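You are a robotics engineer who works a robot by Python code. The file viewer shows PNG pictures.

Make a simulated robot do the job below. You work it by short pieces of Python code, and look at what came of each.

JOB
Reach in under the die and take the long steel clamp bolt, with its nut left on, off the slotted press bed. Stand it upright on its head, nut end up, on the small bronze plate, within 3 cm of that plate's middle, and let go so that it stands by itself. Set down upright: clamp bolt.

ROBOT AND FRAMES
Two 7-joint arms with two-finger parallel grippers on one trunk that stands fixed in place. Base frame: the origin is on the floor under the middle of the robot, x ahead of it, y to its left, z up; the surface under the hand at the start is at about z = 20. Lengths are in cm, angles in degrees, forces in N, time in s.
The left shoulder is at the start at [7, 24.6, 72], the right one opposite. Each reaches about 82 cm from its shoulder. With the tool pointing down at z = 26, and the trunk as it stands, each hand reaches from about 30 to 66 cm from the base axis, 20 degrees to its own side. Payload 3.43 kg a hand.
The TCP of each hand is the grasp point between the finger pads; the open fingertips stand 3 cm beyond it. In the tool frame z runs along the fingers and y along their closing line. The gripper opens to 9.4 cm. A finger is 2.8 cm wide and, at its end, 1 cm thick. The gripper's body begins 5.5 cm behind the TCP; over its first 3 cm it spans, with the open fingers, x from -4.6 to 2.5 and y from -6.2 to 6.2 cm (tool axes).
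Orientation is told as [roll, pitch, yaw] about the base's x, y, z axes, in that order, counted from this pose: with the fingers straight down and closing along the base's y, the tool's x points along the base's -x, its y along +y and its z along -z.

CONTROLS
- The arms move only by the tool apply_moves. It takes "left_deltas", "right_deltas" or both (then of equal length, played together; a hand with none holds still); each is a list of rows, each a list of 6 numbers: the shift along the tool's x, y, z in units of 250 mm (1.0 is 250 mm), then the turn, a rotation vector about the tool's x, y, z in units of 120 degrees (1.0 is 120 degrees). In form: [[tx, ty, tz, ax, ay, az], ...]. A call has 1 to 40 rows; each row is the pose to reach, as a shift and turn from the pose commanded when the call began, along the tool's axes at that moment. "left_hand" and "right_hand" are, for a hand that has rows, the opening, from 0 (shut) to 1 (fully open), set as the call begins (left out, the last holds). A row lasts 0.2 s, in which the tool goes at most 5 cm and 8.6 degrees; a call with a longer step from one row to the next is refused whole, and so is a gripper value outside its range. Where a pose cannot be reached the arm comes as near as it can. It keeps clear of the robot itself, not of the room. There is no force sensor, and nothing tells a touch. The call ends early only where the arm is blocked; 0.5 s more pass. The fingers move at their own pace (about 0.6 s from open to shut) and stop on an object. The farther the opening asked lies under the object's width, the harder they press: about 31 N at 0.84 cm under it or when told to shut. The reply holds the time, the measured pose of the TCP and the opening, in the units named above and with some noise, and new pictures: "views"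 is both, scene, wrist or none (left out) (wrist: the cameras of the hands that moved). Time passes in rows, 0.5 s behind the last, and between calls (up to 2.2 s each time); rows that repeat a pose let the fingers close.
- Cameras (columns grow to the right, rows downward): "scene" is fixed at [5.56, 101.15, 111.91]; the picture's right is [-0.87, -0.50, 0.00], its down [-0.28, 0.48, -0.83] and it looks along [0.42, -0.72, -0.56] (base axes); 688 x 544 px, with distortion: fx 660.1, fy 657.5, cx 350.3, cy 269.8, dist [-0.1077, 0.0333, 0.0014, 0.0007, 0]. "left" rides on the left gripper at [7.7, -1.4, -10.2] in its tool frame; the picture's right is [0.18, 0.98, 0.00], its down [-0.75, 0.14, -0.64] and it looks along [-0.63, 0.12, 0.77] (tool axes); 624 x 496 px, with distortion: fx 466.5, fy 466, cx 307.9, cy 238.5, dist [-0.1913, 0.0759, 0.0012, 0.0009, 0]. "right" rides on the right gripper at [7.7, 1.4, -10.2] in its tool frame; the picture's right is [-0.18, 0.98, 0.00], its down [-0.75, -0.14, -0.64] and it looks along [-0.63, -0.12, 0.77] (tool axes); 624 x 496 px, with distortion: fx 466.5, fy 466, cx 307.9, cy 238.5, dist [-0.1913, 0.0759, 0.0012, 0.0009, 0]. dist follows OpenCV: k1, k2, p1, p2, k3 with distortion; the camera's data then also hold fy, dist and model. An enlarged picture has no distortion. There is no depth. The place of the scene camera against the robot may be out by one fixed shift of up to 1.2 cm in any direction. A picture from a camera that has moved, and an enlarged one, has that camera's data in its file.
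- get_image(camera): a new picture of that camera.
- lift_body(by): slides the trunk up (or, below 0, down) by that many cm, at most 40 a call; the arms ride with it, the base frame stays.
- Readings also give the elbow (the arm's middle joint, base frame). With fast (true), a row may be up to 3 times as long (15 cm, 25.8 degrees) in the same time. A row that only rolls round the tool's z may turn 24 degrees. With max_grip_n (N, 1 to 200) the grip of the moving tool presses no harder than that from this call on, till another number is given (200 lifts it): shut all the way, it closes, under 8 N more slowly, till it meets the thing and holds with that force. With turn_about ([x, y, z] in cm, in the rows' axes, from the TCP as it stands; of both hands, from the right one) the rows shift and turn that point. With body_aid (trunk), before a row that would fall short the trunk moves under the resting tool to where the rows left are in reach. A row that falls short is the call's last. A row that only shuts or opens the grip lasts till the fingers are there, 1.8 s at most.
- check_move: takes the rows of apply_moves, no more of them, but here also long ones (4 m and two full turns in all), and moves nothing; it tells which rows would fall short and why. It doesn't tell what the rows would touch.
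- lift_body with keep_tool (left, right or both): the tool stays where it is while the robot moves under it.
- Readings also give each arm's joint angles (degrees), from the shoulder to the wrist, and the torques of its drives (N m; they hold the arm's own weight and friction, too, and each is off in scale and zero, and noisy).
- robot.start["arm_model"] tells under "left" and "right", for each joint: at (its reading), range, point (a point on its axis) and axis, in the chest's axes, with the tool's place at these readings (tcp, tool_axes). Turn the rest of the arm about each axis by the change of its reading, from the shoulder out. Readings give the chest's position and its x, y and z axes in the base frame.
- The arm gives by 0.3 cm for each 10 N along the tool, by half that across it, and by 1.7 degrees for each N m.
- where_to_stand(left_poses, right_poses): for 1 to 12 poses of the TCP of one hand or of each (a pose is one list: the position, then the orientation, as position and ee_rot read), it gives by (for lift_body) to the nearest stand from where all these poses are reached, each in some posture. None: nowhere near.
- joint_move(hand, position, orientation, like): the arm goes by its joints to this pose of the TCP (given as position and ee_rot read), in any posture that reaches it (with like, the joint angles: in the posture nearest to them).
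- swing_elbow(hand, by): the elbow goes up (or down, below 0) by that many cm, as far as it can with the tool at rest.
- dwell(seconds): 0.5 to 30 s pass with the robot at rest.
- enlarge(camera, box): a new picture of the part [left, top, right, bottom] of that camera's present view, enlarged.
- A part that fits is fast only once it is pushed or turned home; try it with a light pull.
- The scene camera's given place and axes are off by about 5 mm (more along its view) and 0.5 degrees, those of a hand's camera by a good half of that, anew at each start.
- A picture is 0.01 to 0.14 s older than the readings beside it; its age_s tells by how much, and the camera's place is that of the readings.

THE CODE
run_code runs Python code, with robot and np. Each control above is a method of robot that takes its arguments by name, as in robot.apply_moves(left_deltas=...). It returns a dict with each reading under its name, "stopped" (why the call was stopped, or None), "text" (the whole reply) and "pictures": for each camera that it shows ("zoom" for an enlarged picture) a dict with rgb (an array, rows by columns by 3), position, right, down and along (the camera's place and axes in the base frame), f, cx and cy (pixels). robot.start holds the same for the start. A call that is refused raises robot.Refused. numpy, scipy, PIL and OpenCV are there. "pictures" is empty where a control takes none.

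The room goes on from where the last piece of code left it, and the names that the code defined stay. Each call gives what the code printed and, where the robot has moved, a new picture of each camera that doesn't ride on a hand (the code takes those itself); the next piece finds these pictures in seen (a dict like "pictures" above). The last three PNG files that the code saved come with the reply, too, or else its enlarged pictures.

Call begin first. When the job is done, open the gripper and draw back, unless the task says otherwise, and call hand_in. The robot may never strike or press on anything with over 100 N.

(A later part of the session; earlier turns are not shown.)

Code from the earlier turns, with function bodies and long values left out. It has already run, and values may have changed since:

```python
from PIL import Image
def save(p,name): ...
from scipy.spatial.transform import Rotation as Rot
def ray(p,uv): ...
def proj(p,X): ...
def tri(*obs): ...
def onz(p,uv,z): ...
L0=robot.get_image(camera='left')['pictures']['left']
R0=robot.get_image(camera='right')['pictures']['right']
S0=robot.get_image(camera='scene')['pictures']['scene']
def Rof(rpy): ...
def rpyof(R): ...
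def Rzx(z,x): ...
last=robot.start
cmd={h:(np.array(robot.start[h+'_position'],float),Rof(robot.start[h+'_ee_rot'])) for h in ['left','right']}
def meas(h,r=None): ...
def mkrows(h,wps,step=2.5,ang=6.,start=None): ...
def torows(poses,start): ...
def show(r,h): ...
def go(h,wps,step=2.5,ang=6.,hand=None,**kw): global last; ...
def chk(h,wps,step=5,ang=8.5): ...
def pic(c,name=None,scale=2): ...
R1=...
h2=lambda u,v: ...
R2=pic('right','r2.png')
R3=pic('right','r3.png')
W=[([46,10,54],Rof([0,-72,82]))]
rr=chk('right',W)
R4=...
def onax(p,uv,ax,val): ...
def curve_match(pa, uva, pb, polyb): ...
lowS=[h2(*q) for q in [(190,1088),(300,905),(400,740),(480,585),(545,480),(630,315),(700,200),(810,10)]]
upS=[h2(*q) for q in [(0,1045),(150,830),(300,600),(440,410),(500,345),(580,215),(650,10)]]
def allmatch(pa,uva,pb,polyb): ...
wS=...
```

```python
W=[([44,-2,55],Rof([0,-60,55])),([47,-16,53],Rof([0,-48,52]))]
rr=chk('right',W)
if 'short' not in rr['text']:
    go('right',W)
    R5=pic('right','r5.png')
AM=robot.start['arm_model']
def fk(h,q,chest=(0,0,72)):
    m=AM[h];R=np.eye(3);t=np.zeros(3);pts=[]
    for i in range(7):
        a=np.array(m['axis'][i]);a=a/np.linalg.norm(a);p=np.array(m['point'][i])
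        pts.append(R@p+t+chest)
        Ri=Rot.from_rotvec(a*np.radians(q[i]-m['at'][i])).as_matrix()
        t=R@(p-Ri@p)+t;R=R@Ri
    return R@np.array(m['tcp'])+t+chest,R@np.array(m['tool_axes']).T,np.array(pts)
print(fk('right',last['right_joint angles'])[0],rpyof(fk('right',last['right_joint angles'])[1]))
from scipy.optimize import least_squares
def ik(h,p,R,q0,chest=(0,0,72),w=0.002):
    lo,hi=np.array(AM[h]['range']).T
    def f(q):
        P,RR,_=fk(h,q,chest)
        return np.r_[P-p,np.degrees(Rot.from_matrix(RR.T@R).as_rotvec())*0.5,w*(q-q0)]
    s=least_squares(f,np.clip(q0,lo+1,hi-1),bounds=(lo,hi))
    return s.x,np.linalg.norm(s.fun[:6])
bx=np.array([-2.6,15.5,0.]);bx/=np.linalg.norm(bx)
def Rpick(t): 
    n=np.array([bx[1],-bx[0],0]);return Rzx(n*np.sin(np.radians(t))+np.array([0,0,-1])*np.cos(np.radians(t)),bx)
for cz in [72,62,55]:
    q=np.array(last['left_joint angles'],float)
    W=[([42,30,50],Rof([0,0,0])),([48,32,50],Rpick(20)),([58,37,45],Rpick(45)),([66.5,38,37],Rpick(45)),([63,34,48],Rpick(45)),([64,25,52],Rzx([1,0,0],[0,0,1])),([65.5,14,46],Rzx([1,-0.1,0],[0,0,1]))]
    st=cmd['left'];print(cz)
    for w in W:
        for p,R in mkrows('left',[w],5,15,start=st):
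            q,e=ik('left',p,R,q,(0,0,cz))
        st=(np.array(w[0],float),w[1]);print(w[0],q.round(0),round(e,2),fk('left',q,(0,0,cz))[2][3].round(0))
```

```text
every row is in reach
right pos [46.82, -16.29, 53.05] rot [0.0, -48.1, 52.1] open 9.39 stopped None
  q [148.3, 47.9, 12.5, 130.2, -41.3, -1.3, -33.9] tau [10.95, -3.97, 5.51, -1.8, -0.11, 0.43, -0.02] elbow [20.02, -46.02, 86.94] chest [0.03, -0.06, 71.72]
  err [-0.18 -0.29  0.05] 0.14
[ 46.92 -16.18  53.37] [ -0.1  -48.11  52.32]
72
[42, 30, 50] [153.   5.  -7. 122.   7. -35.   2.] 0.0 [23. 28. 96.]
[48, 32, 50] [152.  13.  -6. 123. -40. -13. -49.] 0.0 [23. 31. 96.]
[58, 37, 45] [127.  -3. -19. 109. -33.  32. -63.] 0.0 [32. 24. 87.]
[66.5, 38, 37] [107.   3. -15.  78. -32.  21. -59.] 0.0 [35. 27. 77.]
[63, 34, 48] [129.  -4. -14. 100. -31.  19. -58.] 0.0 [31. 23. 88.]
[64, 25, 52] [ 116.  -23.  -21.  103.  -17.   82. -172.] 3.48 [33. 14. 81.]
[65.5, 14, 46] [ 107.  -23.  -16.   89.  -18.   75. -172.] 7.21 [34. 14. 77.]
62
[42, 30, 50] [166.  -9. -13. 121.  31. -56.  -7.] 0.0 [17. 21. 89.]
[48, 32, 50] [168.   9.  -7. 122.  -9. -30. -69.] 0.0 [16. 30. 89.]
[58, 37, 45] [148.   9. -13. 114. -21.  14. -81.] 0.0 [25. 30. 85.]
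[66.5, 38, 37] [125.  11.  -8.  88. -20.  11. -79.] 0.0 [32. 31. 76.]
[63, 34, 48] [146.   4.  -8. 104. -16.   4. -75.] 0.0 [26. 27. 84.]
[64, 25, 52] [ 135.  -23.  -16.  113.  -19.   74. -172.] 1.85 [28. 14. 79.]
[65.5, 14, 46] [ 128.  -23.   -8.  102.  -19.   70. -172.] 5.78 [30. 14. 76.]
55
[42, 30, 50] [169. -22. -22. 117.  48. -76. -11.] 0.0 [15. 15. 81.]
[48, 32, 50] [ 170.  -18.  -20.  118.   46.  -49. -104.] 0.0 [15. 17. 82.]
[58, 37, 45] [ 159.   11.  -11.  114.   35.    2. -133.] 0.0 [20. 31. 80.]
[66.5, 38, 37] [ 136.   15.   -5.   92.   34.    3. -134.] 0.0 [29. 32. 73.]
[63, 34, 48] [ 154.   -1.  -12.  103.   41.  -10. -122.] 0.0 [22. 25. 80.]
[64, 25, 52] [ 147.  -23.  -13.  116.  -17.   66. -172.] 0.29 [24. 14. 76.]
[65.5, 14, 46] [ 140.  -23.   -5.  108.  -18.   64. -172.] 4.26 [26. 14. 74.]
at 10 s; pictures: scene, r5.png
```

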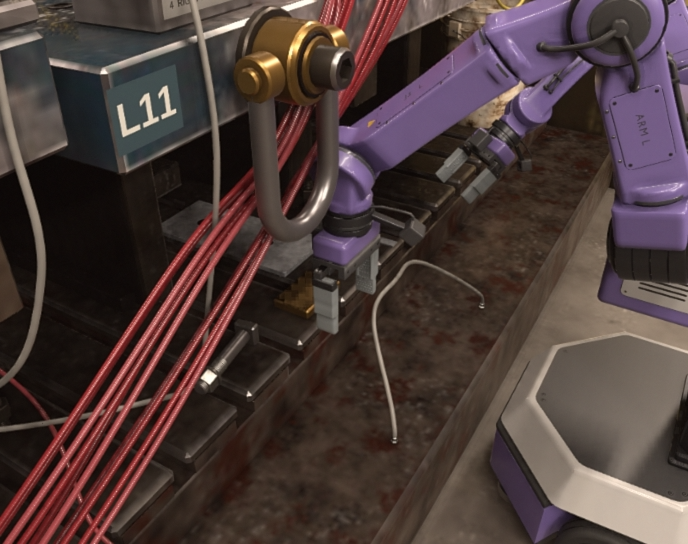

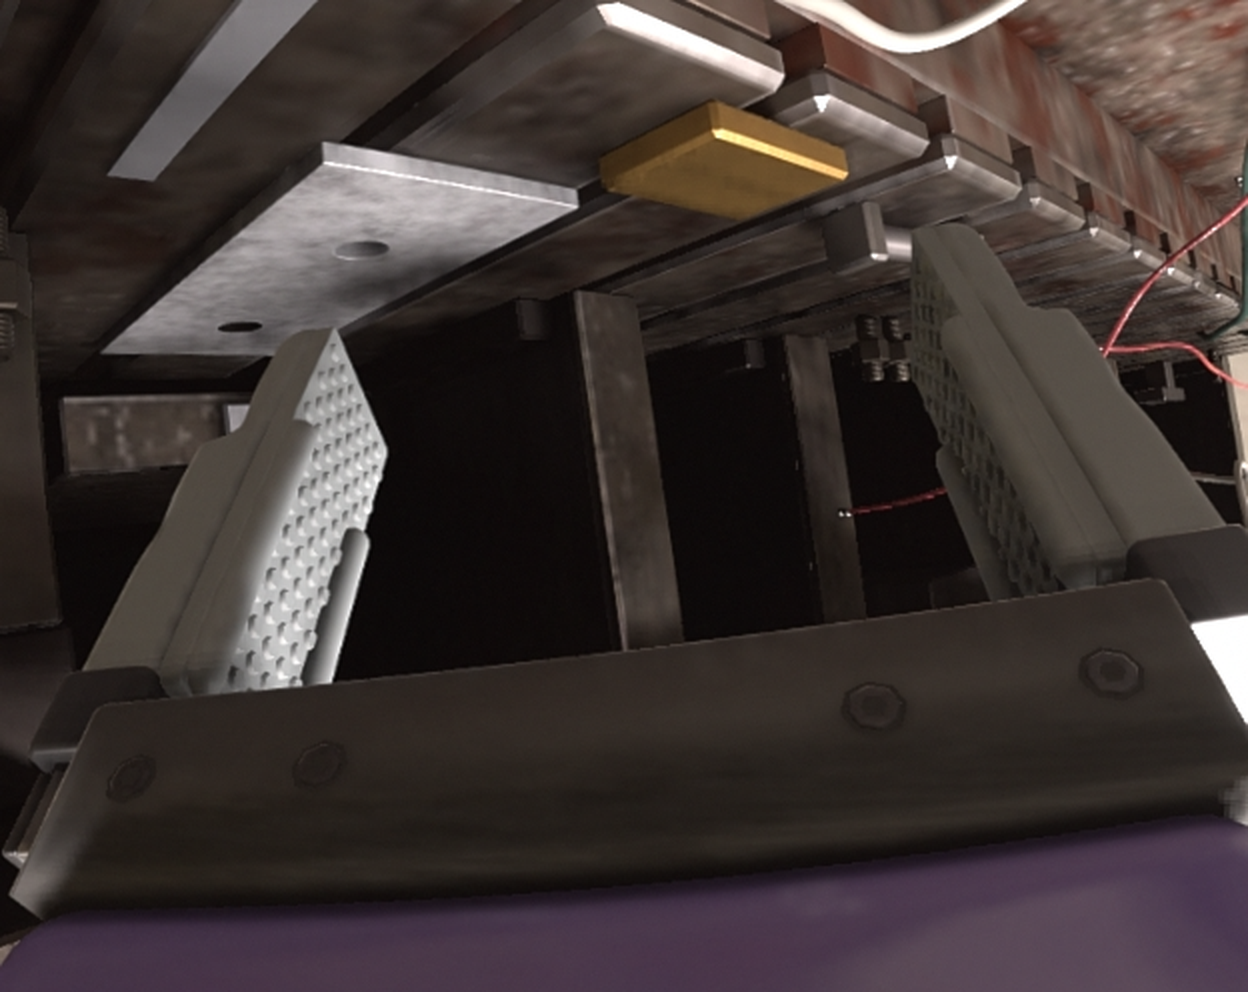

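```python
print('plate NR',tri((R1,h2(651,73)),(R5,h2(717,133))))
print('plate NL',tri((R1,h2(888,80)),(R5,h2(846,171))))
print('plate FL',tri((R1,h2(828,160)),(R5,h2(741,220))))
print('plate FR',tri((R1,h2(614,158)),(R5,h2(606,191))))
print('head corner',tri((R1,h2(1033,171)),(R5,h2(879,257))))
print('bed corner',tri((R1,h2(793,8)),(R5,h2(822,102))),tri((R1,h2(1078,30)),(R5,h2(950,160))))
def Rpick2(t,al,s=1):
    n=np.array([bx[1],-bx[0],0]);a=n*np.sin(np.radians(t))+np.array([0,0,-1])*np.cos(np.radians(t))
    z=a*np.cos(np.radians(al))-bx*np.sin(np.radians(al));return Rzx(z,s*bx)
def Rplace(yaw,al,s=1):
    a=np.array([np.cos(np.radians(yaw)),np.sin(np.radians(yaw)),0]);u=np.array([0,0,1.])
    return Rzx(a*np.cos(np.radians(al))-u*np.sin(np.radians(al)),s*u)
for cz in [62]:
  for al in [0,15,30]:
    for yaw in [0,-20,-40,-60]:
        q=np.array([125,11,-8,88,-20,11,-79.])
        st=(np.array([66.5,38,37]),Rpick2(35,al));q,e=ik('left',*st,q,(0,0,cz));qp=q.copy()
        for p,R in mkrows('left',[([63,34,48],st[1]),([65.5,14,48],Rplace(yaw,al))],5,15,start=st):
            q,e=ik('left',p,R,q,(0,0,cz))
        print(cz,al,yaw,qp.round(0),q.round(0),round(e,2),fk('left',q,(0,0,cz))[2][3].round(0))
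```

```text
plate NR (array([62.02,  8.47, 37.44]), array([0.17, 0.17]))
plate NL (array([61.9 , 19.72, 37.29]), array([0.28, 0.28]))
plate FL (array([69.49, 20.08, 37.54]), array([0.14, 0.14]))
plate FR (array([69.25,  8.38, 37.66]), array([0.09, 0.09]))
head corner (array([66.05, 30.16, 39.66]), array([0.15, 0.15]))
bed corner (array([59.72, 14.44, 35.41]), array([0.25, 0.25])) (array([59.78, 29.48, 35.27]), array([0.21, 0.21]))
62 0 0 [125.  15.  -3.  82. -16.  -8. -77.] [ 133.  -23.   -6.  105.  -13.   64. -172.] 6.75 [29. 14. 78.]
62 0 -20 [125.  15.  -3.  82. -16.  -8. -77.] [ 128.  -23.  -12.  103.  -34.   79. -172.] 2.5 [30. 14. 76.]
62 0 -40 [125.  15.  -3.  82. -16.  -8. -77.] [ 120.  -23.  -22.   96.  -57.   99. -172.] 0.11 [32. 14. 73.]
62 0 -60 [125.  15.  -3.  82. -16.  -8. -77.] [ 110.  -20.  -34.   81.  -80.  118. -172.] 0.0 [34. 16. 69.]
62 15 0 [122.  39.  16.  79. -17. -16. -96.] [ 139.  -23.   -2.  106.   -7.   46. -172.] 3.22 [27. 13. 80.]
62 15 -20 [122.  39.  16.  79. -17. -16. -96.] [ 135.  -23.   -8.  106.  -34.   61. -166.] 0.0 [28. 14. 79.]
62 15 -40 [122.  39.  16.  79. -17. -16. -96.] [ 132.    4.    1.   98.  -71.   58. -170.] 0.0 [30. 27. 79.]
62 15 -60 [122.  39.  16.  79. -17. -16. -96.] [ 122.   27.   20.   84. -122.   51. -149.] 0.0 [31. 37. 73.]
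62 30 0 [ 111.   50.   33.   71.   -1.  -31. -117.] [ 143.  -23.    1.  103.    4.   23. -172.] 0.45 [25. 13. 81.]
62 30 -20 [ 111.   50.   33.   71.   -1.  -31. -117.] [ 141.   -9.    2.  103.  -40.   31. -160.] 0.0 [27. 20. 82.]
62 30 -40 [ 111.   50.   33.   71.   -1.  -31. -117.] [ 121.   41.   42.   96.  -74.   -3. -172.] 0.0 [28. 42. 72.]
62 30 -60 [ 111.   50.   33.   71.   -1.  -31. -117.] [  48.   34.  147.   95.  -88.  -78. -172.] 6.89 [27. 39. 47.]
at 10 s; pictures: none, as the robot has not moved
```

```python
hose=np.array([[50.25,69.9,53.3],[49.9,56,61.8],[48.9,47.3,68.7],[47.9,40.1,75.4],[48,28,82],[48,12,92]])
hose2=np.array([[45.8,75,58.2],[45.2,64.7,64.3],[45.8,53.4,70.7],[44,43,81]])
HP=np.concatenate([np.linspace(H[i],H[i+1],12) for H in (hose,hose2) for i in range(len(H)-1)])
def clear(q,cz):
    P,R,pts=fk('left',q,(0,0,cz))
    ch=[pts[1],pts[3],pts[4],pts[5],P]
    A=np.concatenate([np.linspace(ch[i],ch[i+1],15) for i in range(4)])
    return np.linalg.norm(A[:,None]-HP[None],axis=2).min()
for cz in [72,65,58]:
    q=np.array(last['left_joint angles'],float)
    W=[([45,30,50],Rof([0,-10,0])),([54,32,49],Rpick2(25,10,-1)),([63,37,45],Rpick2(18,15,-1)),([66.5,38.5,38.5],Rpick2(18,15,-1)),([64,35,48],Rpick2(25,15,-1)),([64,22,51],Rplace(-10,15,-1)),([65,14,47],Rplace(-10,15,-1)),([55,16,50],Rplace(-10,15,-1))]
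    st=cmd['left'];print(cz)
    for w in W:
        c=99
        for p,R in mkrows('left',[w],5,15,start=st):
            q,e=ik('left',p,R,q,(0,0,cz));c=min(c,clear(q,cz))
        st=(np.array(w[0],float),w[1]);print(w[0],q.round(0),round(e,2),fk('left',q,(0,0,cz))[2][3].round(0),round(c,1),round(clear(q,cz),1))
chk('left',W[:4])
```

```text
72
[45, 30, 50] [153.   6.  -7. 123.   4. -23.  -2.] 0.0 [23. 28. 96.] 6.2 11.2
[54, 32, 49] [144.  14.  -8. 111.  44. -11.  45.] 0.0 [26. 32. 93.] 8.4 8.4
[63, 37, 45] [121.  15. -10.  75.  45. -40.  62.] 0.0 [32. 33. 84.] 3.5 3.5
[66.5, 38.5, 38.5] [104.  16.  -8.  54.  47. -44.  66.] 0.0 [35. 33. 76.] 4.8 6.9
[64, 35, 48] [127.  15.  -8.  82.  46. -30.  55.] 0.0 [31. 32. 87.] 3.1 3.1
[64, 22, 51] [126.  -3.  -3. 107. -30.  67. -10.] 0.0 [32. 23. 87.] 4.3 11.3
[65, 14, 47] [118. -11.   4.  99. -17.  66. -17.] 0.0 [34. 19. 83.] 12.7 14.2
[55, 16, 50] [130. -14.   4. 124. -22.  82. -18.] 0.0 [30. 18. 88.] 14.5 16.2
65
[45, 30, 50] [164.   1.  -9. 123.  15. -36.  -4.] 0.0 [18. 26. 92.] 6.2 12.1
[54, 32, 49] [153.   2. -14. 113.  53. -26.  51.] 0.0 [23. 26. 89.] 9.9 9.9
[63, 37, 45] [130.   9. -17.  78.  51. -48.  66.] 0.0 [31. 30. 81.] 5.5 5.5
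[66.5, 38.5, 38.5] [114.  12. -15.  61.  52. -50.  67.] 0.0 [34. 32. 74.] 6.8 8.6
[64, 35, 48] [135.   8. -15.  84.  53. -40.  60.] 0.0 [29. 29. 83.] 5.1 5.1
[64, 22, 51] [138.   4.   1. 112. -29.  57. -12.] 0.0 [28. 26. 85.] 6.4 13.5
[65, 14, 47] [130.  -7.   8. 105. -15.  59. -18.] 0.0 [31. 21. 81.] 14.3 15.9
[55, 16, 50] [144.  -7.   8. 130. -20.  72. -19.] 0.0 [26. 21. 87.] 16.4 18.6
58
[45, 30, 50] [169. -17. -18. 120.  45. -56. -18.] 0.0 [15. 17. 85.] 6.2 12.4
[54, 32, 49] [155. -16. -26. 111.  72. -49.  54.] 0.0 [21. 18. 83.] 10.9 11.3
[63, 37, 45] [133.  -1. -29.  78.  68. -63.  68.] 0.0 [30. 26. 76.] 8.5 8.5
[66.5, 38.5, 38.5] [120.   4. -28.  64.  68. -61.  68.] 0.0 [33. 28. 70.] 10.2 11.8
[64, 35, 48] [138.  -4. -28.  82.  70. -57.  63.] 0.0 [28. 24. 78.] 8.0 8.0
[64, 22, 51] [148.  22.  11. 114. -19.  42. -32.] 0.0 [24. 35. 79.] 9.5 15.9
[65, 14, 47] [138.   9.  18. 109. -10.  51. -34.] 0.0 [28. 28. 78.] 16.1 16.8
[55, 16, 50] [155.  13.  15. 133. -12.  59. -36.] 0.0 [22. 30. 83.] 17.6 20.9
every row is in reach
at 10 s; pictures: scene
```

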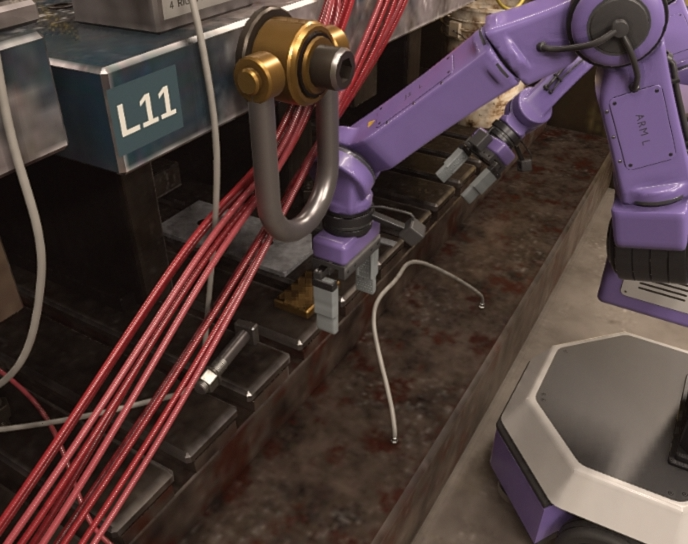

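```python
for cz in [56,50,45]:
  for t,al in [(20,8),(25,10),(30,10)]:
    q=np.array([153,6,-7,123,4,-23,-2.])
    W=[([50,29,46],Rof([0,-20,0])),([57,30,46],Rpick2(30,al,-1)),([64,37.5,43],Rpick2(t,al,-1)),([66.5,38.5,38.5],Rpick2(t,al,-1)),([65,34,44],Rpick2(t+10,al,-1)),([64,24,49],Rplace(-10,al,-1)),([65,14,47],Rplace(-10,al,-1))]
    st=(np.array([45,30,50.]),Rof([0,-10,0]));print(cz,t,al)
    for w in W:
        c=99
        for p,R in mkrows('left',[w],5,15,start=st):
            q,e=ik('left',p,R,q,(0,0,cz));c=min(c,clear(q,cz))
        st=(np.array(w[0],float),w[1]);print('  ',w[0],q.round(0),round(e,2),fk('left',q,(0,0,cz))[2][3].round(0),round(c,1),round(clear(q,cz),1))
```

```text
56 20 8
   [50, 29, 46] [166.  -4.  -9. 118.  27. -35. -12.] 0.0 [17. 23. 83.] 14.0 15.4
   [57, 30, 46] [156.  -9. -16. 109.  61. -32.  55.] 0.0 [21. 21. 81.] 14.1 14.2
   [64, 37.5, 43] [134.  -1. -25.  78.  55. -54.  73.] 0.0 [30. 25. 74.] 10.4 10.4
   [66.5, 38.5, 38.5] [125.   2. -25.  69.  55. -53.  73.] 0.0 [32. 27. 70.] 11.5 12.6
   [65, 34, 44] [139.  -4. -21.  87.  58. -38.  62.] 0.0 [28. 24. 76.] 11.8 11.8
   [64, 24, 49] [147.   4.  -3. 115. -34.  60.  -8.] 0.0 [25. 27. 79.] 12.9 17.7
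   [65, 14, 47] [142.  -9.   7. 110. -15.  60. -14.] 0.0 [27. 20. 77.] 18.4 20.6
56 25 10
   [50, 29, 46] [166.  -4.  -9. 118.  27. -35. -12.] 0.0 [17. 23. 83.] 14.0 15.4
   [57, 30, 46] [156.  -7. -16. 109.  61. -33.  54.] 0.0 [21. 22. 81.] 13.8 13.9
   [64, 37.5, 43] [137.   1. -23.  82.  57. -47.  64.] 0.0 [29. 26. 75.] 10.4 10.4
   [66.5, 38.5, 38.5] [128.   4. -22.  74.  57. -45.  63.] 0.0 [31. 28. 71.] 11.3 12.2
   [65, 34, 44] [142.   1. -17.  91.  60. -30.  50.] 0.0 [27. 26. 77.] 11.8 11.8
   [64, 24, 49] [148.  10.   1. 115. -32.  54. -14.] 0.0 [25. 30. 79.] 12.6 17.3
   [65, 14, 47] [142.  -3.  10. 110. -14.  56. -19.] 0.0 [27. 22. 77.] 17.7 19.5
56 30 10
   [50, 29, 46] [166.  -4.  -9. 118.  27. -35. -12.] 0.0 [17. 23. 83.] 14.0 15.4
   [57, 30, 46] [156.  -7. -16. 109.  61. -33.  54.] 0.0 [21. 22. 81.] 13.8 13.9
   [64, 37.5, 43] [139.   3. -21.  87.  59. -39.  55.] 0.0 [28. 27. 76.] 10.7 10.7
   [66.5, 38.5, 38.5] [130.   6. -20.  79.  59. -37.  54.] 0.0 [31. 28. 72.] 11.5 12.3
   [65, 34, 44] [144.   6. -12.  94.  62. -20.  39.] 0.0 [26. 28. 78.] 12.0 12.1
   [64, 24, 49] [148.  13.   2. 115. -32.  53. -16.] 0.0 [25. 31. 78.] 12.8 17.2
   [65, 14, 47] [142.  -1.  11. 110. -14.  56. -22.] 0.0 [27. 23. 77.] 17.5 19.2
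50 20 8
   [50, 29, 46] [167. -22. -21. 114.  56. -56. -23.] 0.0 [16. 15. 76.] 14.0 16.1
   [57, 30, 46] [156. -23. -28. 106.  76. -52.  60.] 0.0 [20. 15. 74.] 15.3 15.8
   [64, 37.5, 43] [135.  -8. -35.  75.  67. -68.  76.] 0.0 [29. 23. 69.] 12.7 12.7
   [66.5, 38.5, 38.5] [127.  -4. -35.  67.  68. -65.  75.] 0.0 [32. 24. 66.] 14.0 15.2
   [65, 34, 44] [140. -13. -32.  84.  72. -54.  65.] 0.0 [27. 19. 70.] 14.8 14.8
   [64, 24, 49] [ 156.   -1.   -7.  114.  164.  -49. -144.] 1.68 [21. 24. 75.] 16.3 20.5
   [65, 14, 47] [ 154.  -23.   -6.  108.  164.  -43. -125.] 4.91 [21. 14. 73.] 21.8 24.6
50 25 10
   [50, 29, 46] [167. -22. -21. 114.  56. -56. -23.] 0.0 [16. 15. 76.] 14.0 16.1
   [57, 30, 46] [156. -21. -27. 106.  77. -53.  59.] 0.0 [20. 15. 74.] 15.1 15.4
   [64, 37.5, 43] [138.  -7. -34.  80.  71. -61.  67.] 0.0 [28. 23. 70.] 12.5 12.5
   [66.5, 38.5, 38.5] [130.  -4. -34.  73.  71. -58.  66.] 0.0 [31. 24. 67.] 13.8 15.0
   [65, 34, 44] [142. -12. -30.  88.  77. -48.  55.] 0.0 [26. 20. 71.] 14.9 15.0
   [64, 24, 49] [ 156.   -8.  -10.  114.  164.  -49. -137.] 1.11 [21. 21. 75.] 16.4 21.2
   [65, 14, 47] [ 155.  -23.   -6.  108.  164.  -41. -126.] 4.18 [21. 14. 73.] 22.9 24.7
50 30 10
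   [50, 29, 46] [167. -22. -21. 114.  56. -56. -23.] 0.0 [16. 15. 76.] 14.0 16.1
   [57, 30, 46] [156. -21. -27. 106.  77. -53.  59.] 0.0 [20. 15. 74.] 15.1 15.4
   [64, 37.5, 43] [140.  -8. -33.  84.  74. -55.  59.] 0.0 [28. 22. 70.] 12.9 12.9
   [66.5, 38.5, 38.5] [132.  -5. -32.  78.  75. -51.  57.] 0.0 [30. 24. 67.] 14.1 15.2
   [65, 34, 44] [145. -11. -28.  92.  82. -41.  44.] 0.0 [26. 20. 72.] 15.3 15.6
   [64, 24, 49] [ 156.   -8.  -10.  114.  164.  -49. -137.] 1.11 [21. 21. 75.] 16.9 21.2
   [65, 14, 47] [ 155.  -23.   -6.  108.  164.  -41. -126.] 4.18 [21. 14. 73.] 22.9 24.7
45 20 8
   [50, 29, 46] [170. -23. -23. 108.  56. -65. -16.] 0.16 [14. 14. 71.] 13.5 16.0
   [57, 30, 46] [160. -23. -29. 101.  71. -59.  69.] 0.0 [19. 15. 70.] 15.3 15.8
   [64, 37.5, 43] [139.  -6. -35.  70.  65. -74.  82.] 0.0 [28. 23. 65.] 13.1 13.1
   [66.5, 38.5, 38.5] [131.  -3. -35.  64.  65. -71.  81.] 0.0 [31. 25. 62.] 14.5 15.8
   [65, 34, 44] [143. -13. -33.  80.  69. -60.  73.] 0.0 [26. 20. 66.] 15.5 15.5
   [64, 24, 49] [ 160.  -16.  -13.  114.  164.  -50. -128.] 0.09 [19. 18. 70.] 17.2 24.7
   [65, 14, 47] [ 160.  -23.   -5.  109.  164.  -39. -126.] 3.13 [19. 14. 69.] 26.3 27.4
45 25 10
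   [50, 29, 46] [170. -23. -23. 108.  56. -65. -16.] 0.16 [14. 14. 71.] 13.5 16.0
   [57, 30, 46] [159. -23. -30. 101.  75. -61.  67.] 0.0 [19. 15. 70.] 15.1 15.4
   [64, 37.5, 43] [140.  -8. -36.  76.  70. -69.  74.] 0.0 [27. 22. 66.] 13.0 13.0
   [66.5, 38.5, 38.5] [133.  -5. -36.  70.  70. -65.  72.] 0.0 [30. 24. 63.] 14.4 15.7
   [65, 34, 44] [145. -13. -33.  85.  75. -55.  63.] 0.0 [25. 19. 67.] 15.6 15.6
   [64, 24, 49] [ 158.  -23.  -18.  114.  161.  -51. -116.] 0.0 [20. 14. 69.] 17.3 25.3
   [65, 14, 47] [ 160.  -23.   -4.  109.  164.  -37. -127.] 2.41 [19. 14. 69.] 26.4 27.5
45 30 10
   [50, 29, 46] [170. -23. -23. 108.  56. -65. -16.] 0.16 [14. 14. 71.] 13.5 16.0
   [57, 30, 46] [159. -23. -30. 101.  75. -61.  67.] 0.0 [19. 15. 70.] 15.1 15.4
   [64, 37.5, 43] [143.  -9. -36.  81.  72. -62.  66.] 0.0 [26. 22. 66.] 13.3 13.3
   [66.5, 38.5, 38.5] [135.  -6. -35.  76.  73. -58.  64.] 0.0 [29. 23. 64.] 14.7 16.0
   [65, 34, 44] [147. -14. -31.  89.  79. -48.  54.] 0.0 [25. 19. 68.] 16.0 16.1
   [64, 24, 49] [ 158.  -23.  -18.  114.  161.  -51. -116.] 0.0 [20. 14. 69.] 17.8 25.3
   [65, 14, 47] [ 160.  -23.   -4.  109.  164.  -37. -127.] 2.41 [19. 14. 69.] 26.4 27.5
at 10 s; pictures: none, as the robot has not moved
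```

```python
go('left',[([43,31,52],Rof([0,-5,0])),([50,29,47],Rof([0,-20,0]))])
L1=pic('left','l1.png')
r=robot.lift_body(by=-16,keep_tool='both');last=r;print(r['text'])
```

```text
left pos [49.93, 29.23, 47.1] rot [-0.3, -19.9, 0.2] open 9.4 stopped None
  q [145.0, 7.2, -4.6, 118.0, 0.3, -7.9, -4.8] tau [12.94, -0.54, 0.0, -3.94, -0.02, 0.32, 0.13] elbow [26.04, 28.29, 93.55] chest [0.03, -0.06, 71.72]
  err [-0.07  0.23  0.1 ] 0.31
t: 15.3
left_position: [49.89, 29.25, 47.08]
left_ee_rot: [-0.4, -19.9, 0.1]
left_opening: 9.4
left_joint angles: [168.5, 4.4, -5.8, 117.1, 8.3, -36.4, 3.1]
left_joint torques: [10.91, -1.68, -0.6, -5.86, 0.15, 0.16, 0.23]
left_elbow: [15.81, 27.06, 83.5]
right_position: [46.82, -16.24, 53.07]
right_ee_rot: [0.1, -48.1, 52.3]
right_opening: 9.39
right_joint angles: [169.8, 56.5, 21.2, 128.2, -37.0, -34.1, -8.2]
right_joint torques: [9.01, -5.02, 6.42, -4.29, 0.13, 0.5, 0.04]
right_elbow: [12.7, -48.2, 72.11]
trunk travel left (down, up): [-14.0, 70.0]
chest position: [-0.11, -0.02, 55.91]
chest axes: [[1.0, 0.0, -0.0001], [0.0, 1.0, 0.0001], [0.0001, -0.0001, 1.0]]
at 15 s; pictures: scene, l1.png
```

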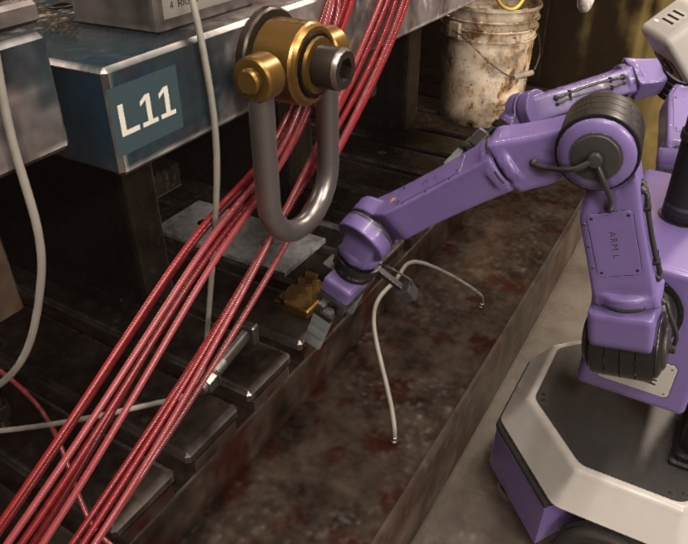

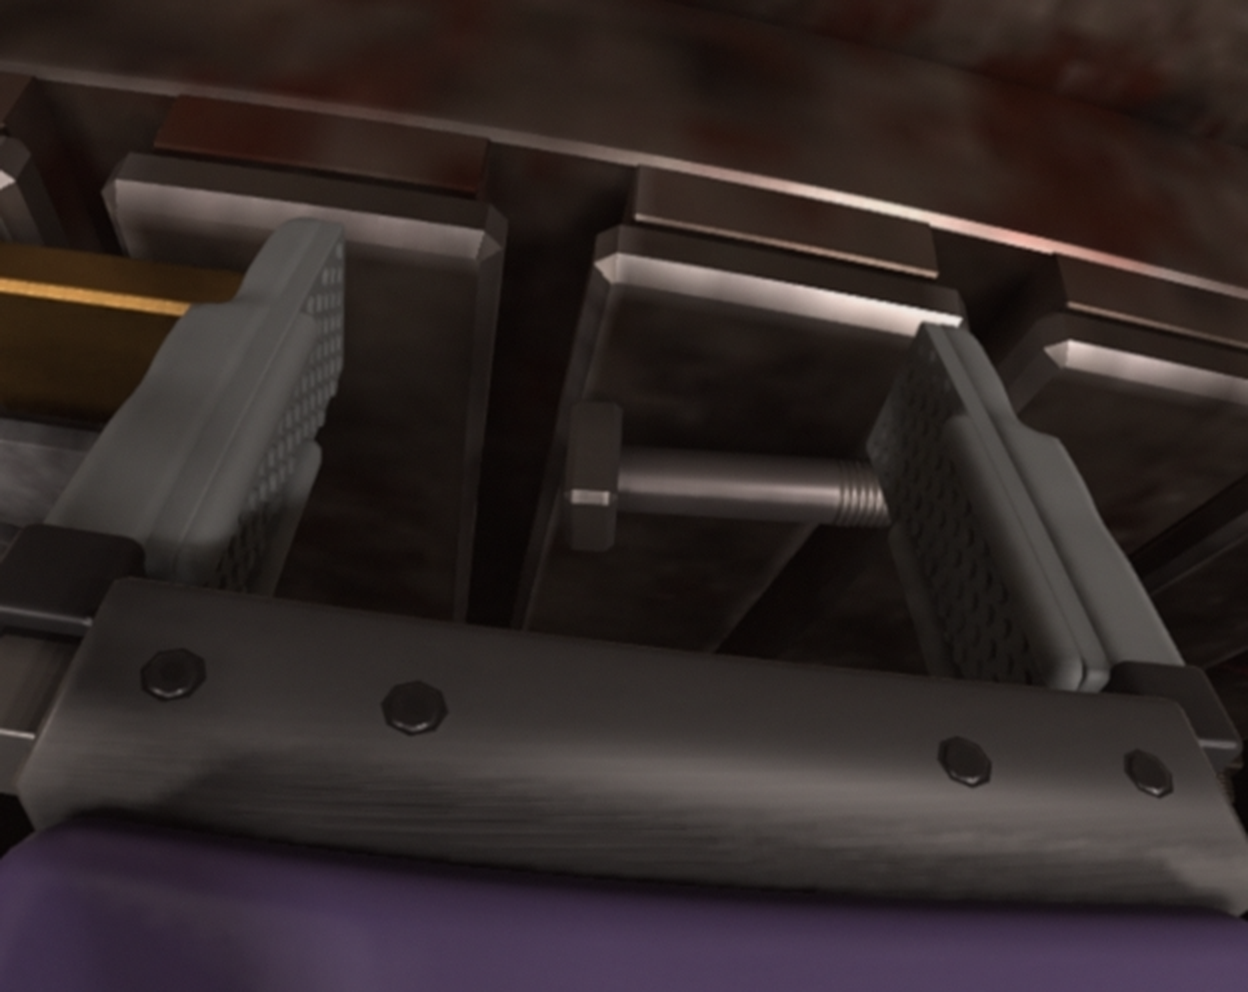

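```python
Sa=robot.get_image(camera='scene')['pictures']['scene']
robot.dwell(seconds=1.0)
Sb=robot.get_image(camera='scene')['pictures']['scene']
a=np.concatenate([S0['rgb'][:,:450],Sa['rgb'][:,:450],Sb['rgb'][:,:450]],1)
Image.fromarray(a).resize((a.shape[1]*3//2,a.shape[0]*3//2),Image.LANCZOS).save('cmp.png')
d=np.abs(Sa['rgb'].astype(int)-Sb['rgb']).sum(2);Image.fromarray(np.clip(d*2,0,255).astype('uint8')).save('d.png')
```

```text
at 16 s; pictures: scene, d.png
```

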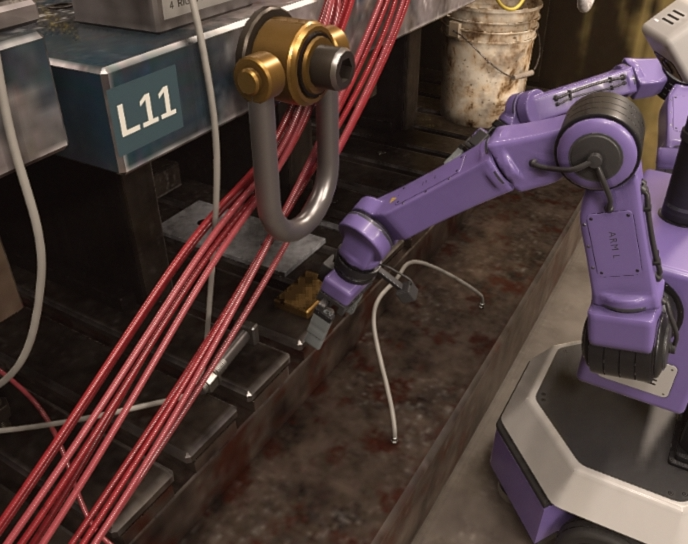

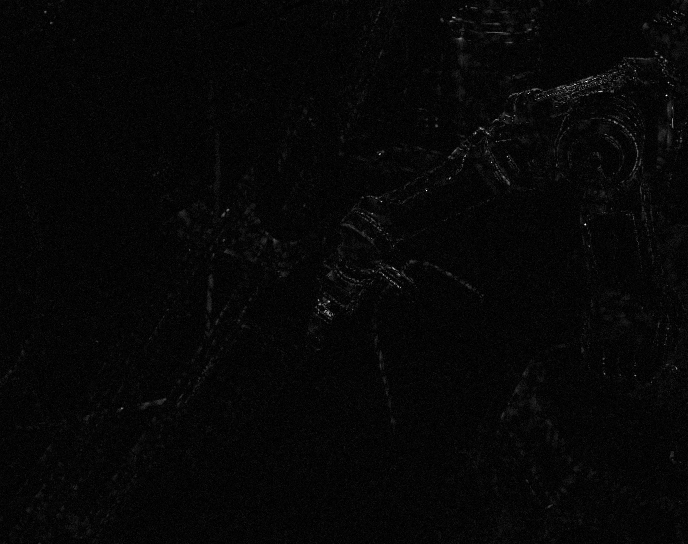

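View /workdir/runs/start0/cmp.png

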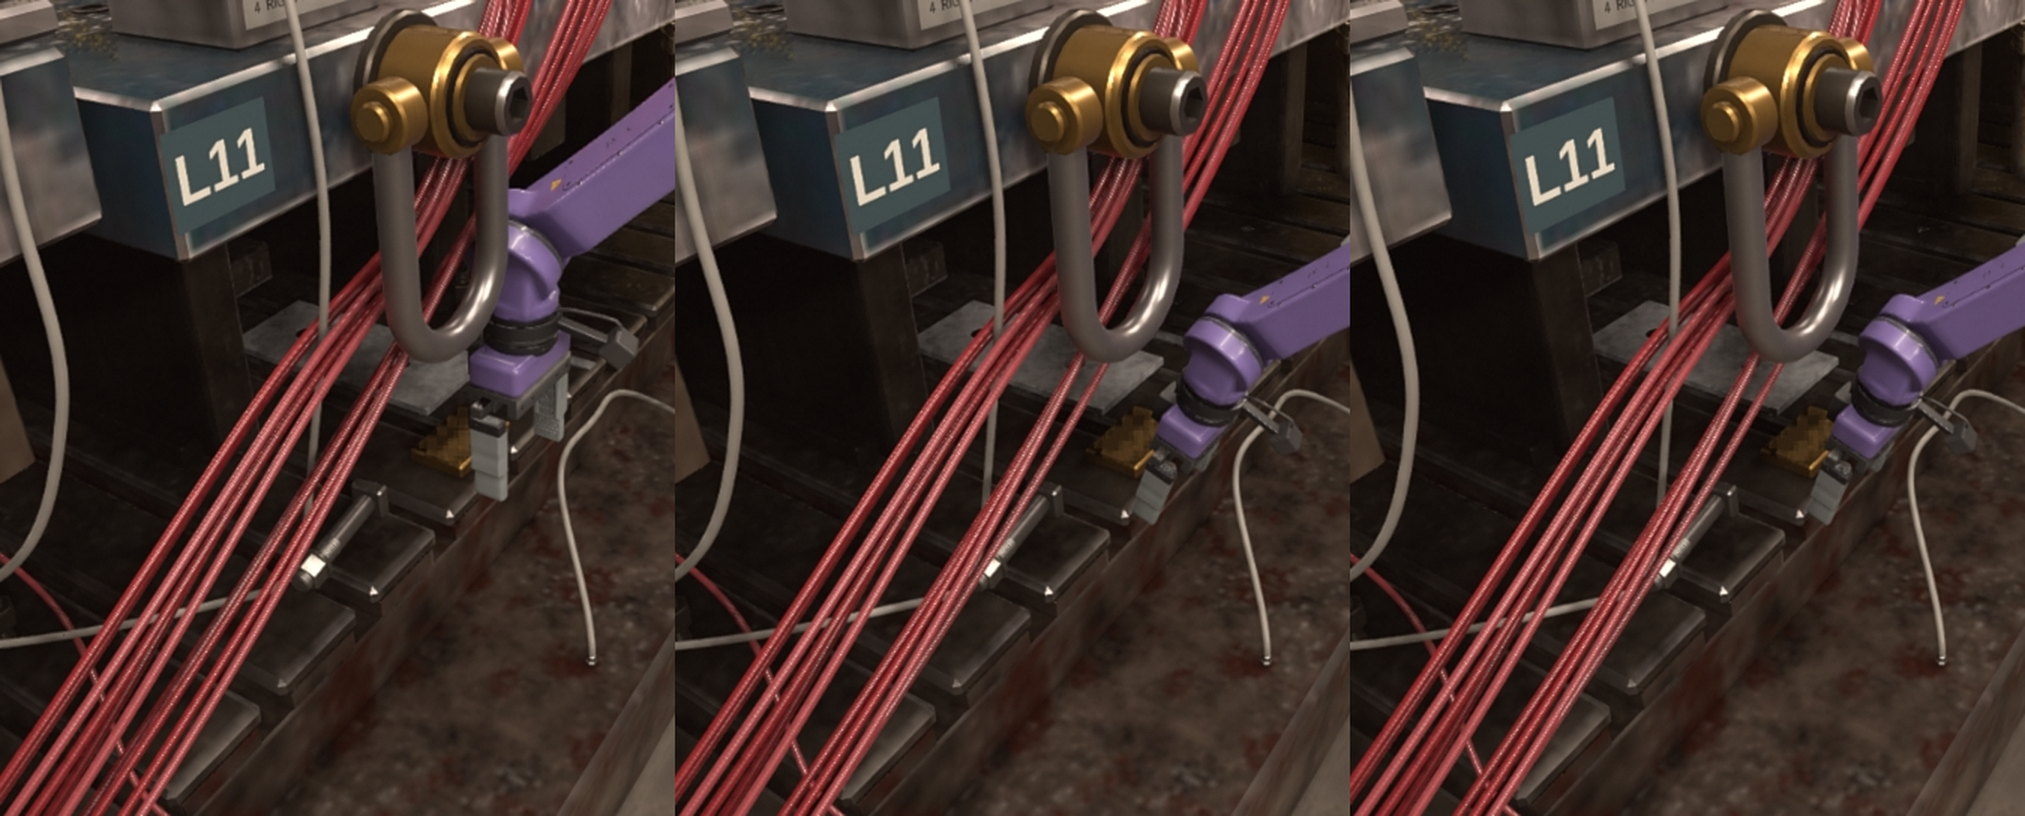

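```python
def clr():
    print('hose clearance (axis)',round(clear(np.array(last['left_joint angles']),last['chest position'][2]),1))
W=[([57,29,46],Rpick2(28,10,-1))]
rr=chk('left',W+[([64,37.5,43],Rpick2(22,10,-1)),([66.3,38.5,39],Rpick2(22,10,-1)),([65,33,44],Rpick2(30,10,-1)),([64,24,49],Rplace(-10,10,-1)),([65,14,47],Rplace(-10,10,-1))])
go('left',W);clr()
L2=pic('left','l2.png')
```

```text
every row is in reach
left pos [56.88, 29.3, 46.01] rot [-28.4, 8.8, 94.9] open 9.4 stopped None
  q [157.1, -2.4, -11.9, 107.7, 46.2, -31.1, 65.6] tau [12.7, -0.46, -2.16, -5.89, 0.44, 0.42, 0.23] elbow [20.9, 23.85, 81.52] chest [-0.11, -0.02, 55.91]
  err [-0.12  0.3   0.01] 0.12
hose clearance (axis) 13.5
at 20 s; pictures: scene, l2.png
```

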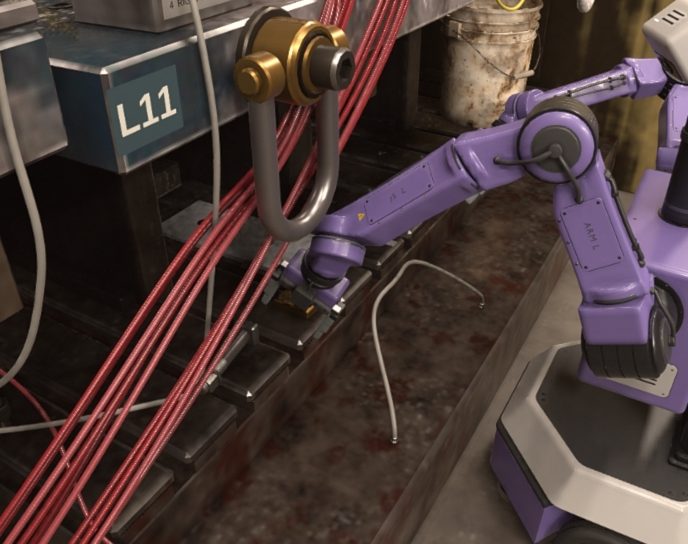

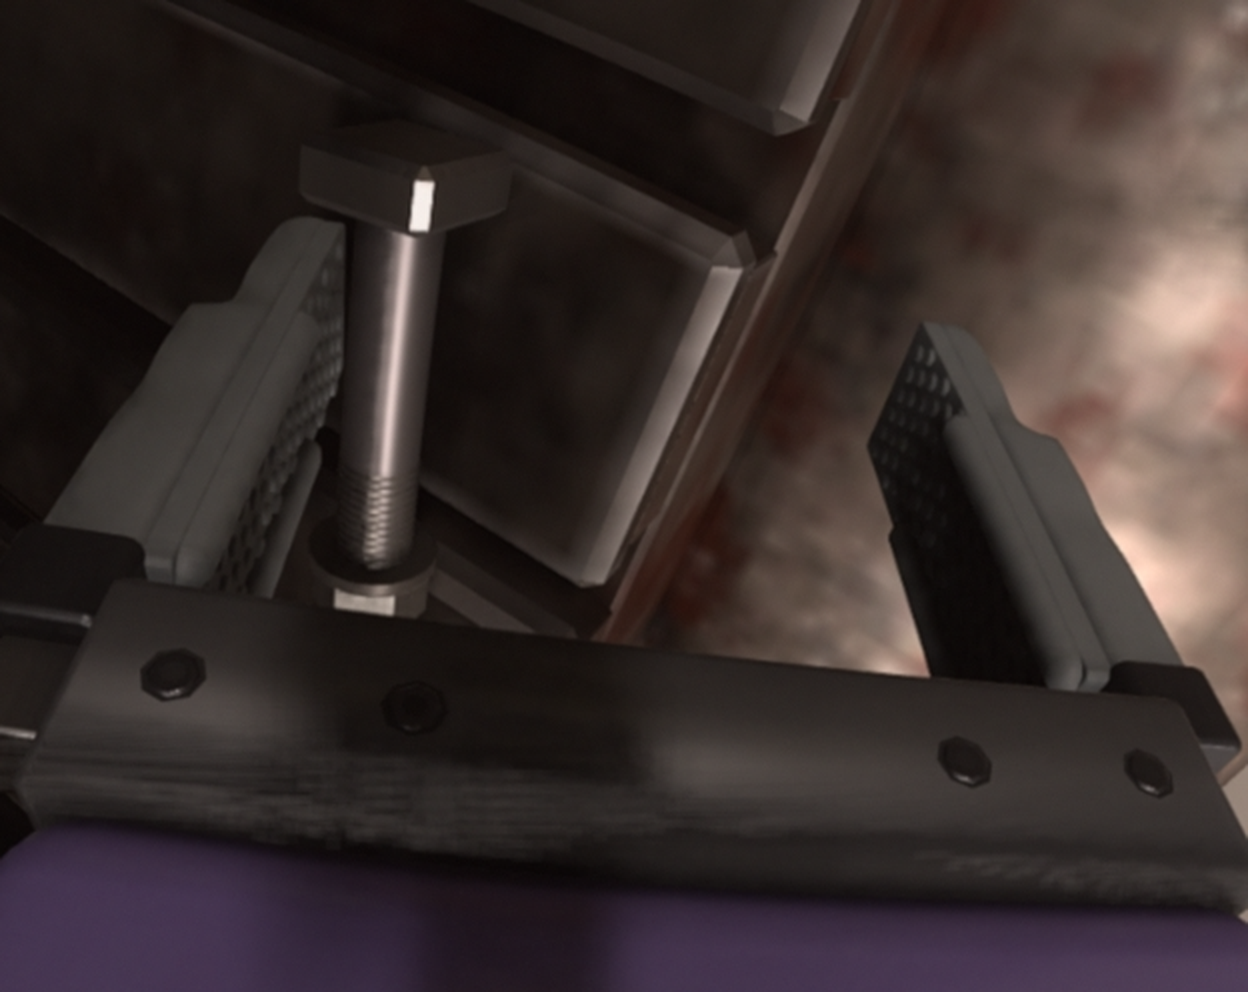

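```python
go('left',[([65,35,45],Rpick2(20,10,-1))]);clr()
L3=pic('left','l3.png')
def gam(p,name,scale=2,g=0.6):
    a=(255*(p['rgb']/255.)**g).astype('uint8');im=Image.fromarray(a);im.resize((im.width*scale,im.height*scale),Image.LANCZOS).save(name)
gam(L3,'l3.png');gam(L2,'l2.png')
```

```text
left pos [64.94, 35.23, 45.08] rot [-20.6, 9.5, 95.9] open 9.4 stopped None
  q [137.5, 3.1, -17.9, 75.9, 44.5, -54.2, 80.3] tau [17.45, -1.37, -3.04, -5.91, 0.34, 0.34, 0.15] elbow [28.9, 26.92, 75.3] chest [-0.12, -0.02, 55.91]
  err [-0.06  0.23  0.08] 0.35
hose clearance (axis) 9.1
at 22 s; pictures: scene, l3.png, l2.png
```

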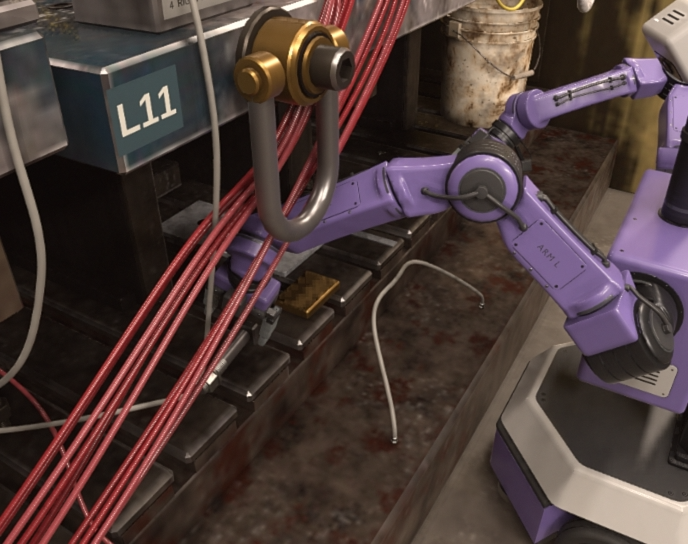

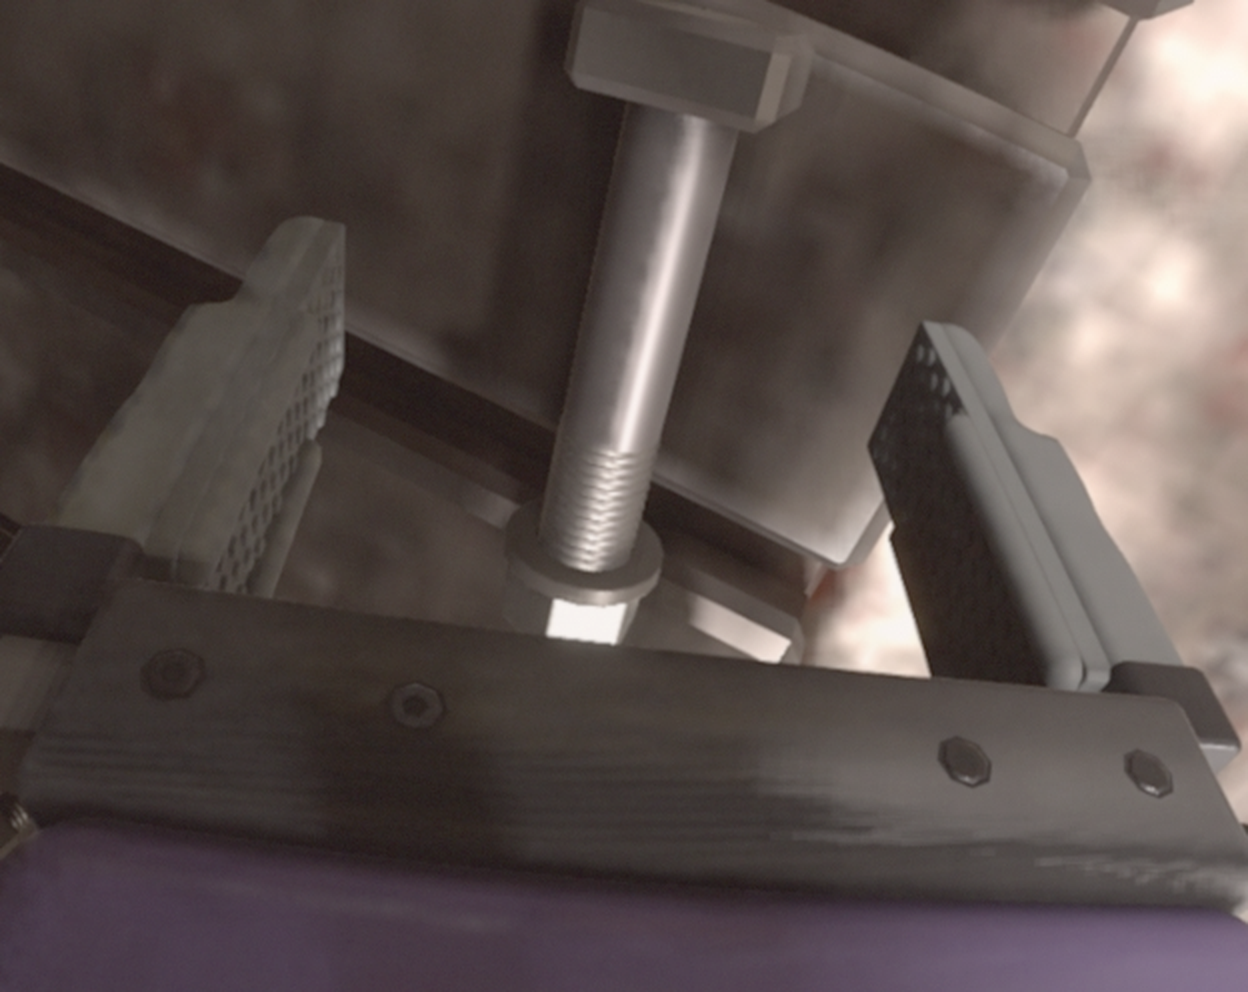

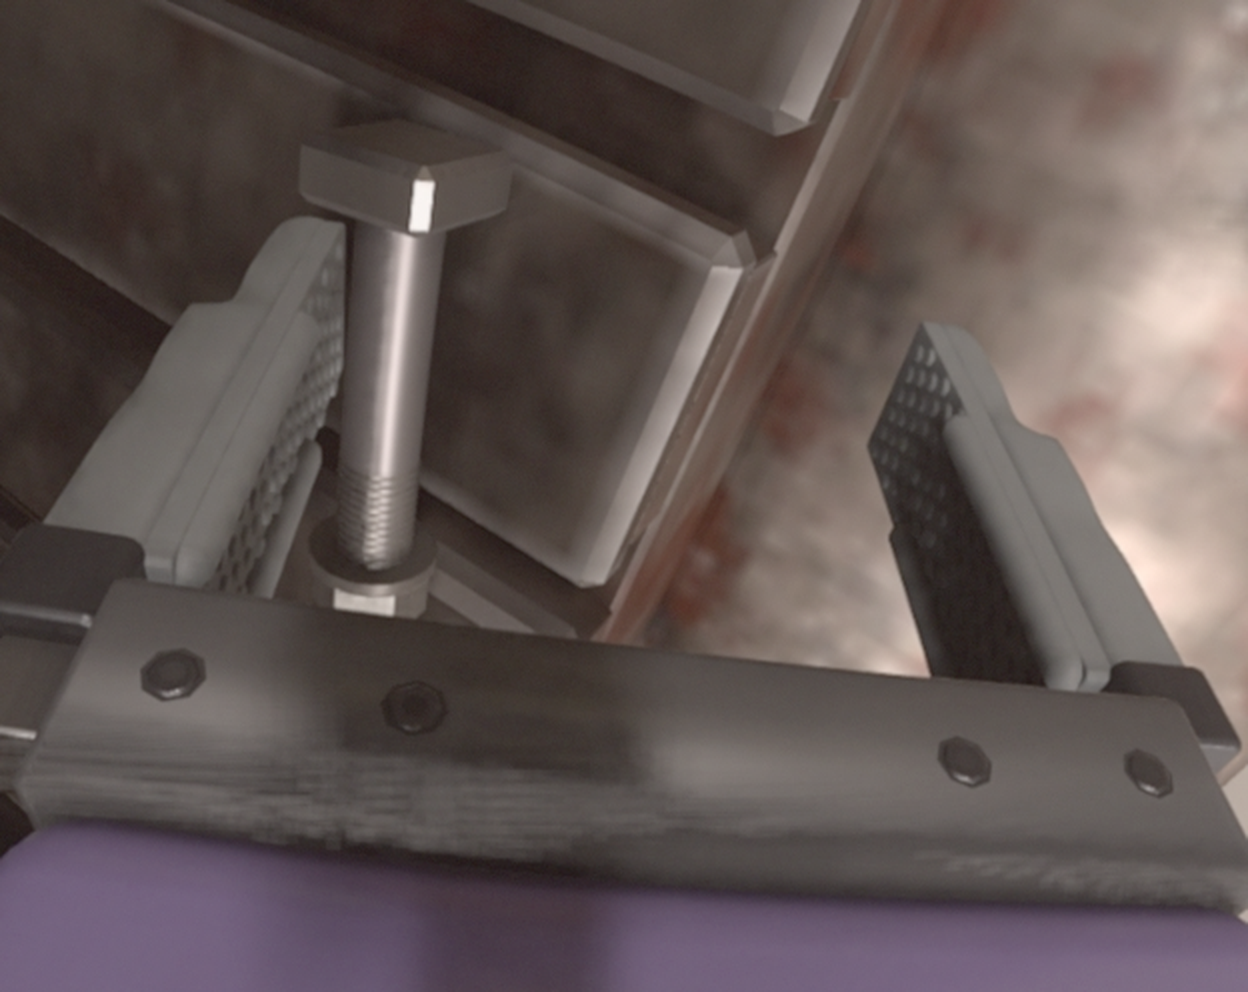

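```python
E=[(L3,[h2(*q) for q in [(626,105),(594,260),(560,430),(738,135),(700,285),(660,445)]]),
   (L2,[h2(*q) for q in [(355,225),(346,340),(339,460),(444,240),(432,350),(419,465)]]),
   (L1,[h2(*q) for q in [(625,449),(830,458),(622,512),(830,523)]]),
   (R1,[h2(*q) for q in [(1050,131),(1150,127),(1055,174),(1150,171)]])]
def fitcyl(E,x0,mk):
    def f(x):
        a,b=mk(x);d=(b-a)/np.linalg.norm(b-a);o_=[]
        for p,uvs in E:
            for uv in uvs:
                o,v=ray(p,uv);n=np.cross(v,d);n/=np.linalg.norm(n);o_.append(abs((a-o)@n)-x[4])
        return np.array(o_)
    s=least_squares(f,x0);return mk(s.x),s.x[4],s.fun
mk=lambda x:(np.array([x[0],31,x[1]]),np.array([x[2],43,x[3]]))
print(fitcyl(E[:3],[67.5,37.5,65.5,37.5,1.2],mk))
print(fitcyl(E,[67.5,37.5,65.5,37.5,1.2],mk))
print('bed corner top',tri((L3,h2(1066,173)),(L2,h2(713,266)),(L1,h2(610,281))))
print('bed corner2 top',tri((L3,h2(836,561)),(L2,h2(583,581))))
print('head corner out',tri((L3,h2(783,54)),(L2,h2(424,181)),(L1,h2(573,497))))
print('head corner in',tri((L3,h2(765,121)),(L2,h2(420,230)),(L1,h2(609,497))))
(A,B),rad,_=fitcyl(E[:3],[67.5,37.5,65.5,37.5,1.2],mk)
bd=(B-A)/np.linalg.norm(B-A)
def onaxis(p,uv):
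    o,v=ray(p,uv);s=np.linalg.lstsq(np.stack([bd,-v],1),o-A,rcond=None)[0];return A+bd*s[0],round(s[0],2)
print(bd)
for uv in [(180,269),(200,269),(314,272),(344,272),(353,272)]: print(uv,onaxis(L0,uv))
print(onaxis(L3,h2(584,545)),onaxis(L2,h2(372,540)))
```

```text
((array([67.25, 31.  , 37.15]), array([65.6 , 43.  , 36.73])), np.float64(1.1722636461232419), array([ 0.09,  0.1 ,  0.12, -0.1 , -0.09, -0.07, -0.19, -0.16, -0.13,
        0.19,  0.21,  0.18, -0.2 , -0.16,  0.08,  0.13]))
((array([67.02, 31.  , 37.7 ]), array([65.25, 43.  , 37.57])), np.float64(1.1498089093900201), array([ 0.19,  0.21,  0.23, -0.23, -0.24, -0.23, -0.34, -0.33, -0.34,
        0.33,  0.36,  0.35,  0.17,  0.32, -0.28, -0.35, -0.49, -0.47,
        0.53,  0.61]))
bed corner top (array([59.49, 30.02, 35.02]), array([0.19, 0.23, 0.17]))
bed corner2 top (array([59.52, 41.81, 33.54]), array([0.01, 0.01]))
head corner out (array([65.46, 30.01, 39.05]), array([0.12, 0.2 , 0.12]))
head corner in (array([65.3 , 31.18, 38.95]), array([0.13, 0.2 , 0.12]))
[-0.14  0.99 -0.03]
(180, 269) (array([67.43, 29.7 , 37.2 ]), np.float64(-1.31))
(200, 269) (array([67.16, 31.66, 37.13]), np.float64(0.66))
(314, 272) (array([65.65, 42.67, 36.74]), np.float64(11.79))
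(344, 272) (array([65.25, 45.6 , 36.64]), np.float64(14.74))
(353, 272) (array([65.13, 46.48, 36.61]), np.float64(15.63))
(array([65.63, 42.81, 36.74]), np.float64(11.93)) (array([65.68, 42.43, 36.75]), np.float64(11.55))
at 22 s; pictures: none, as the robot has not moved
```

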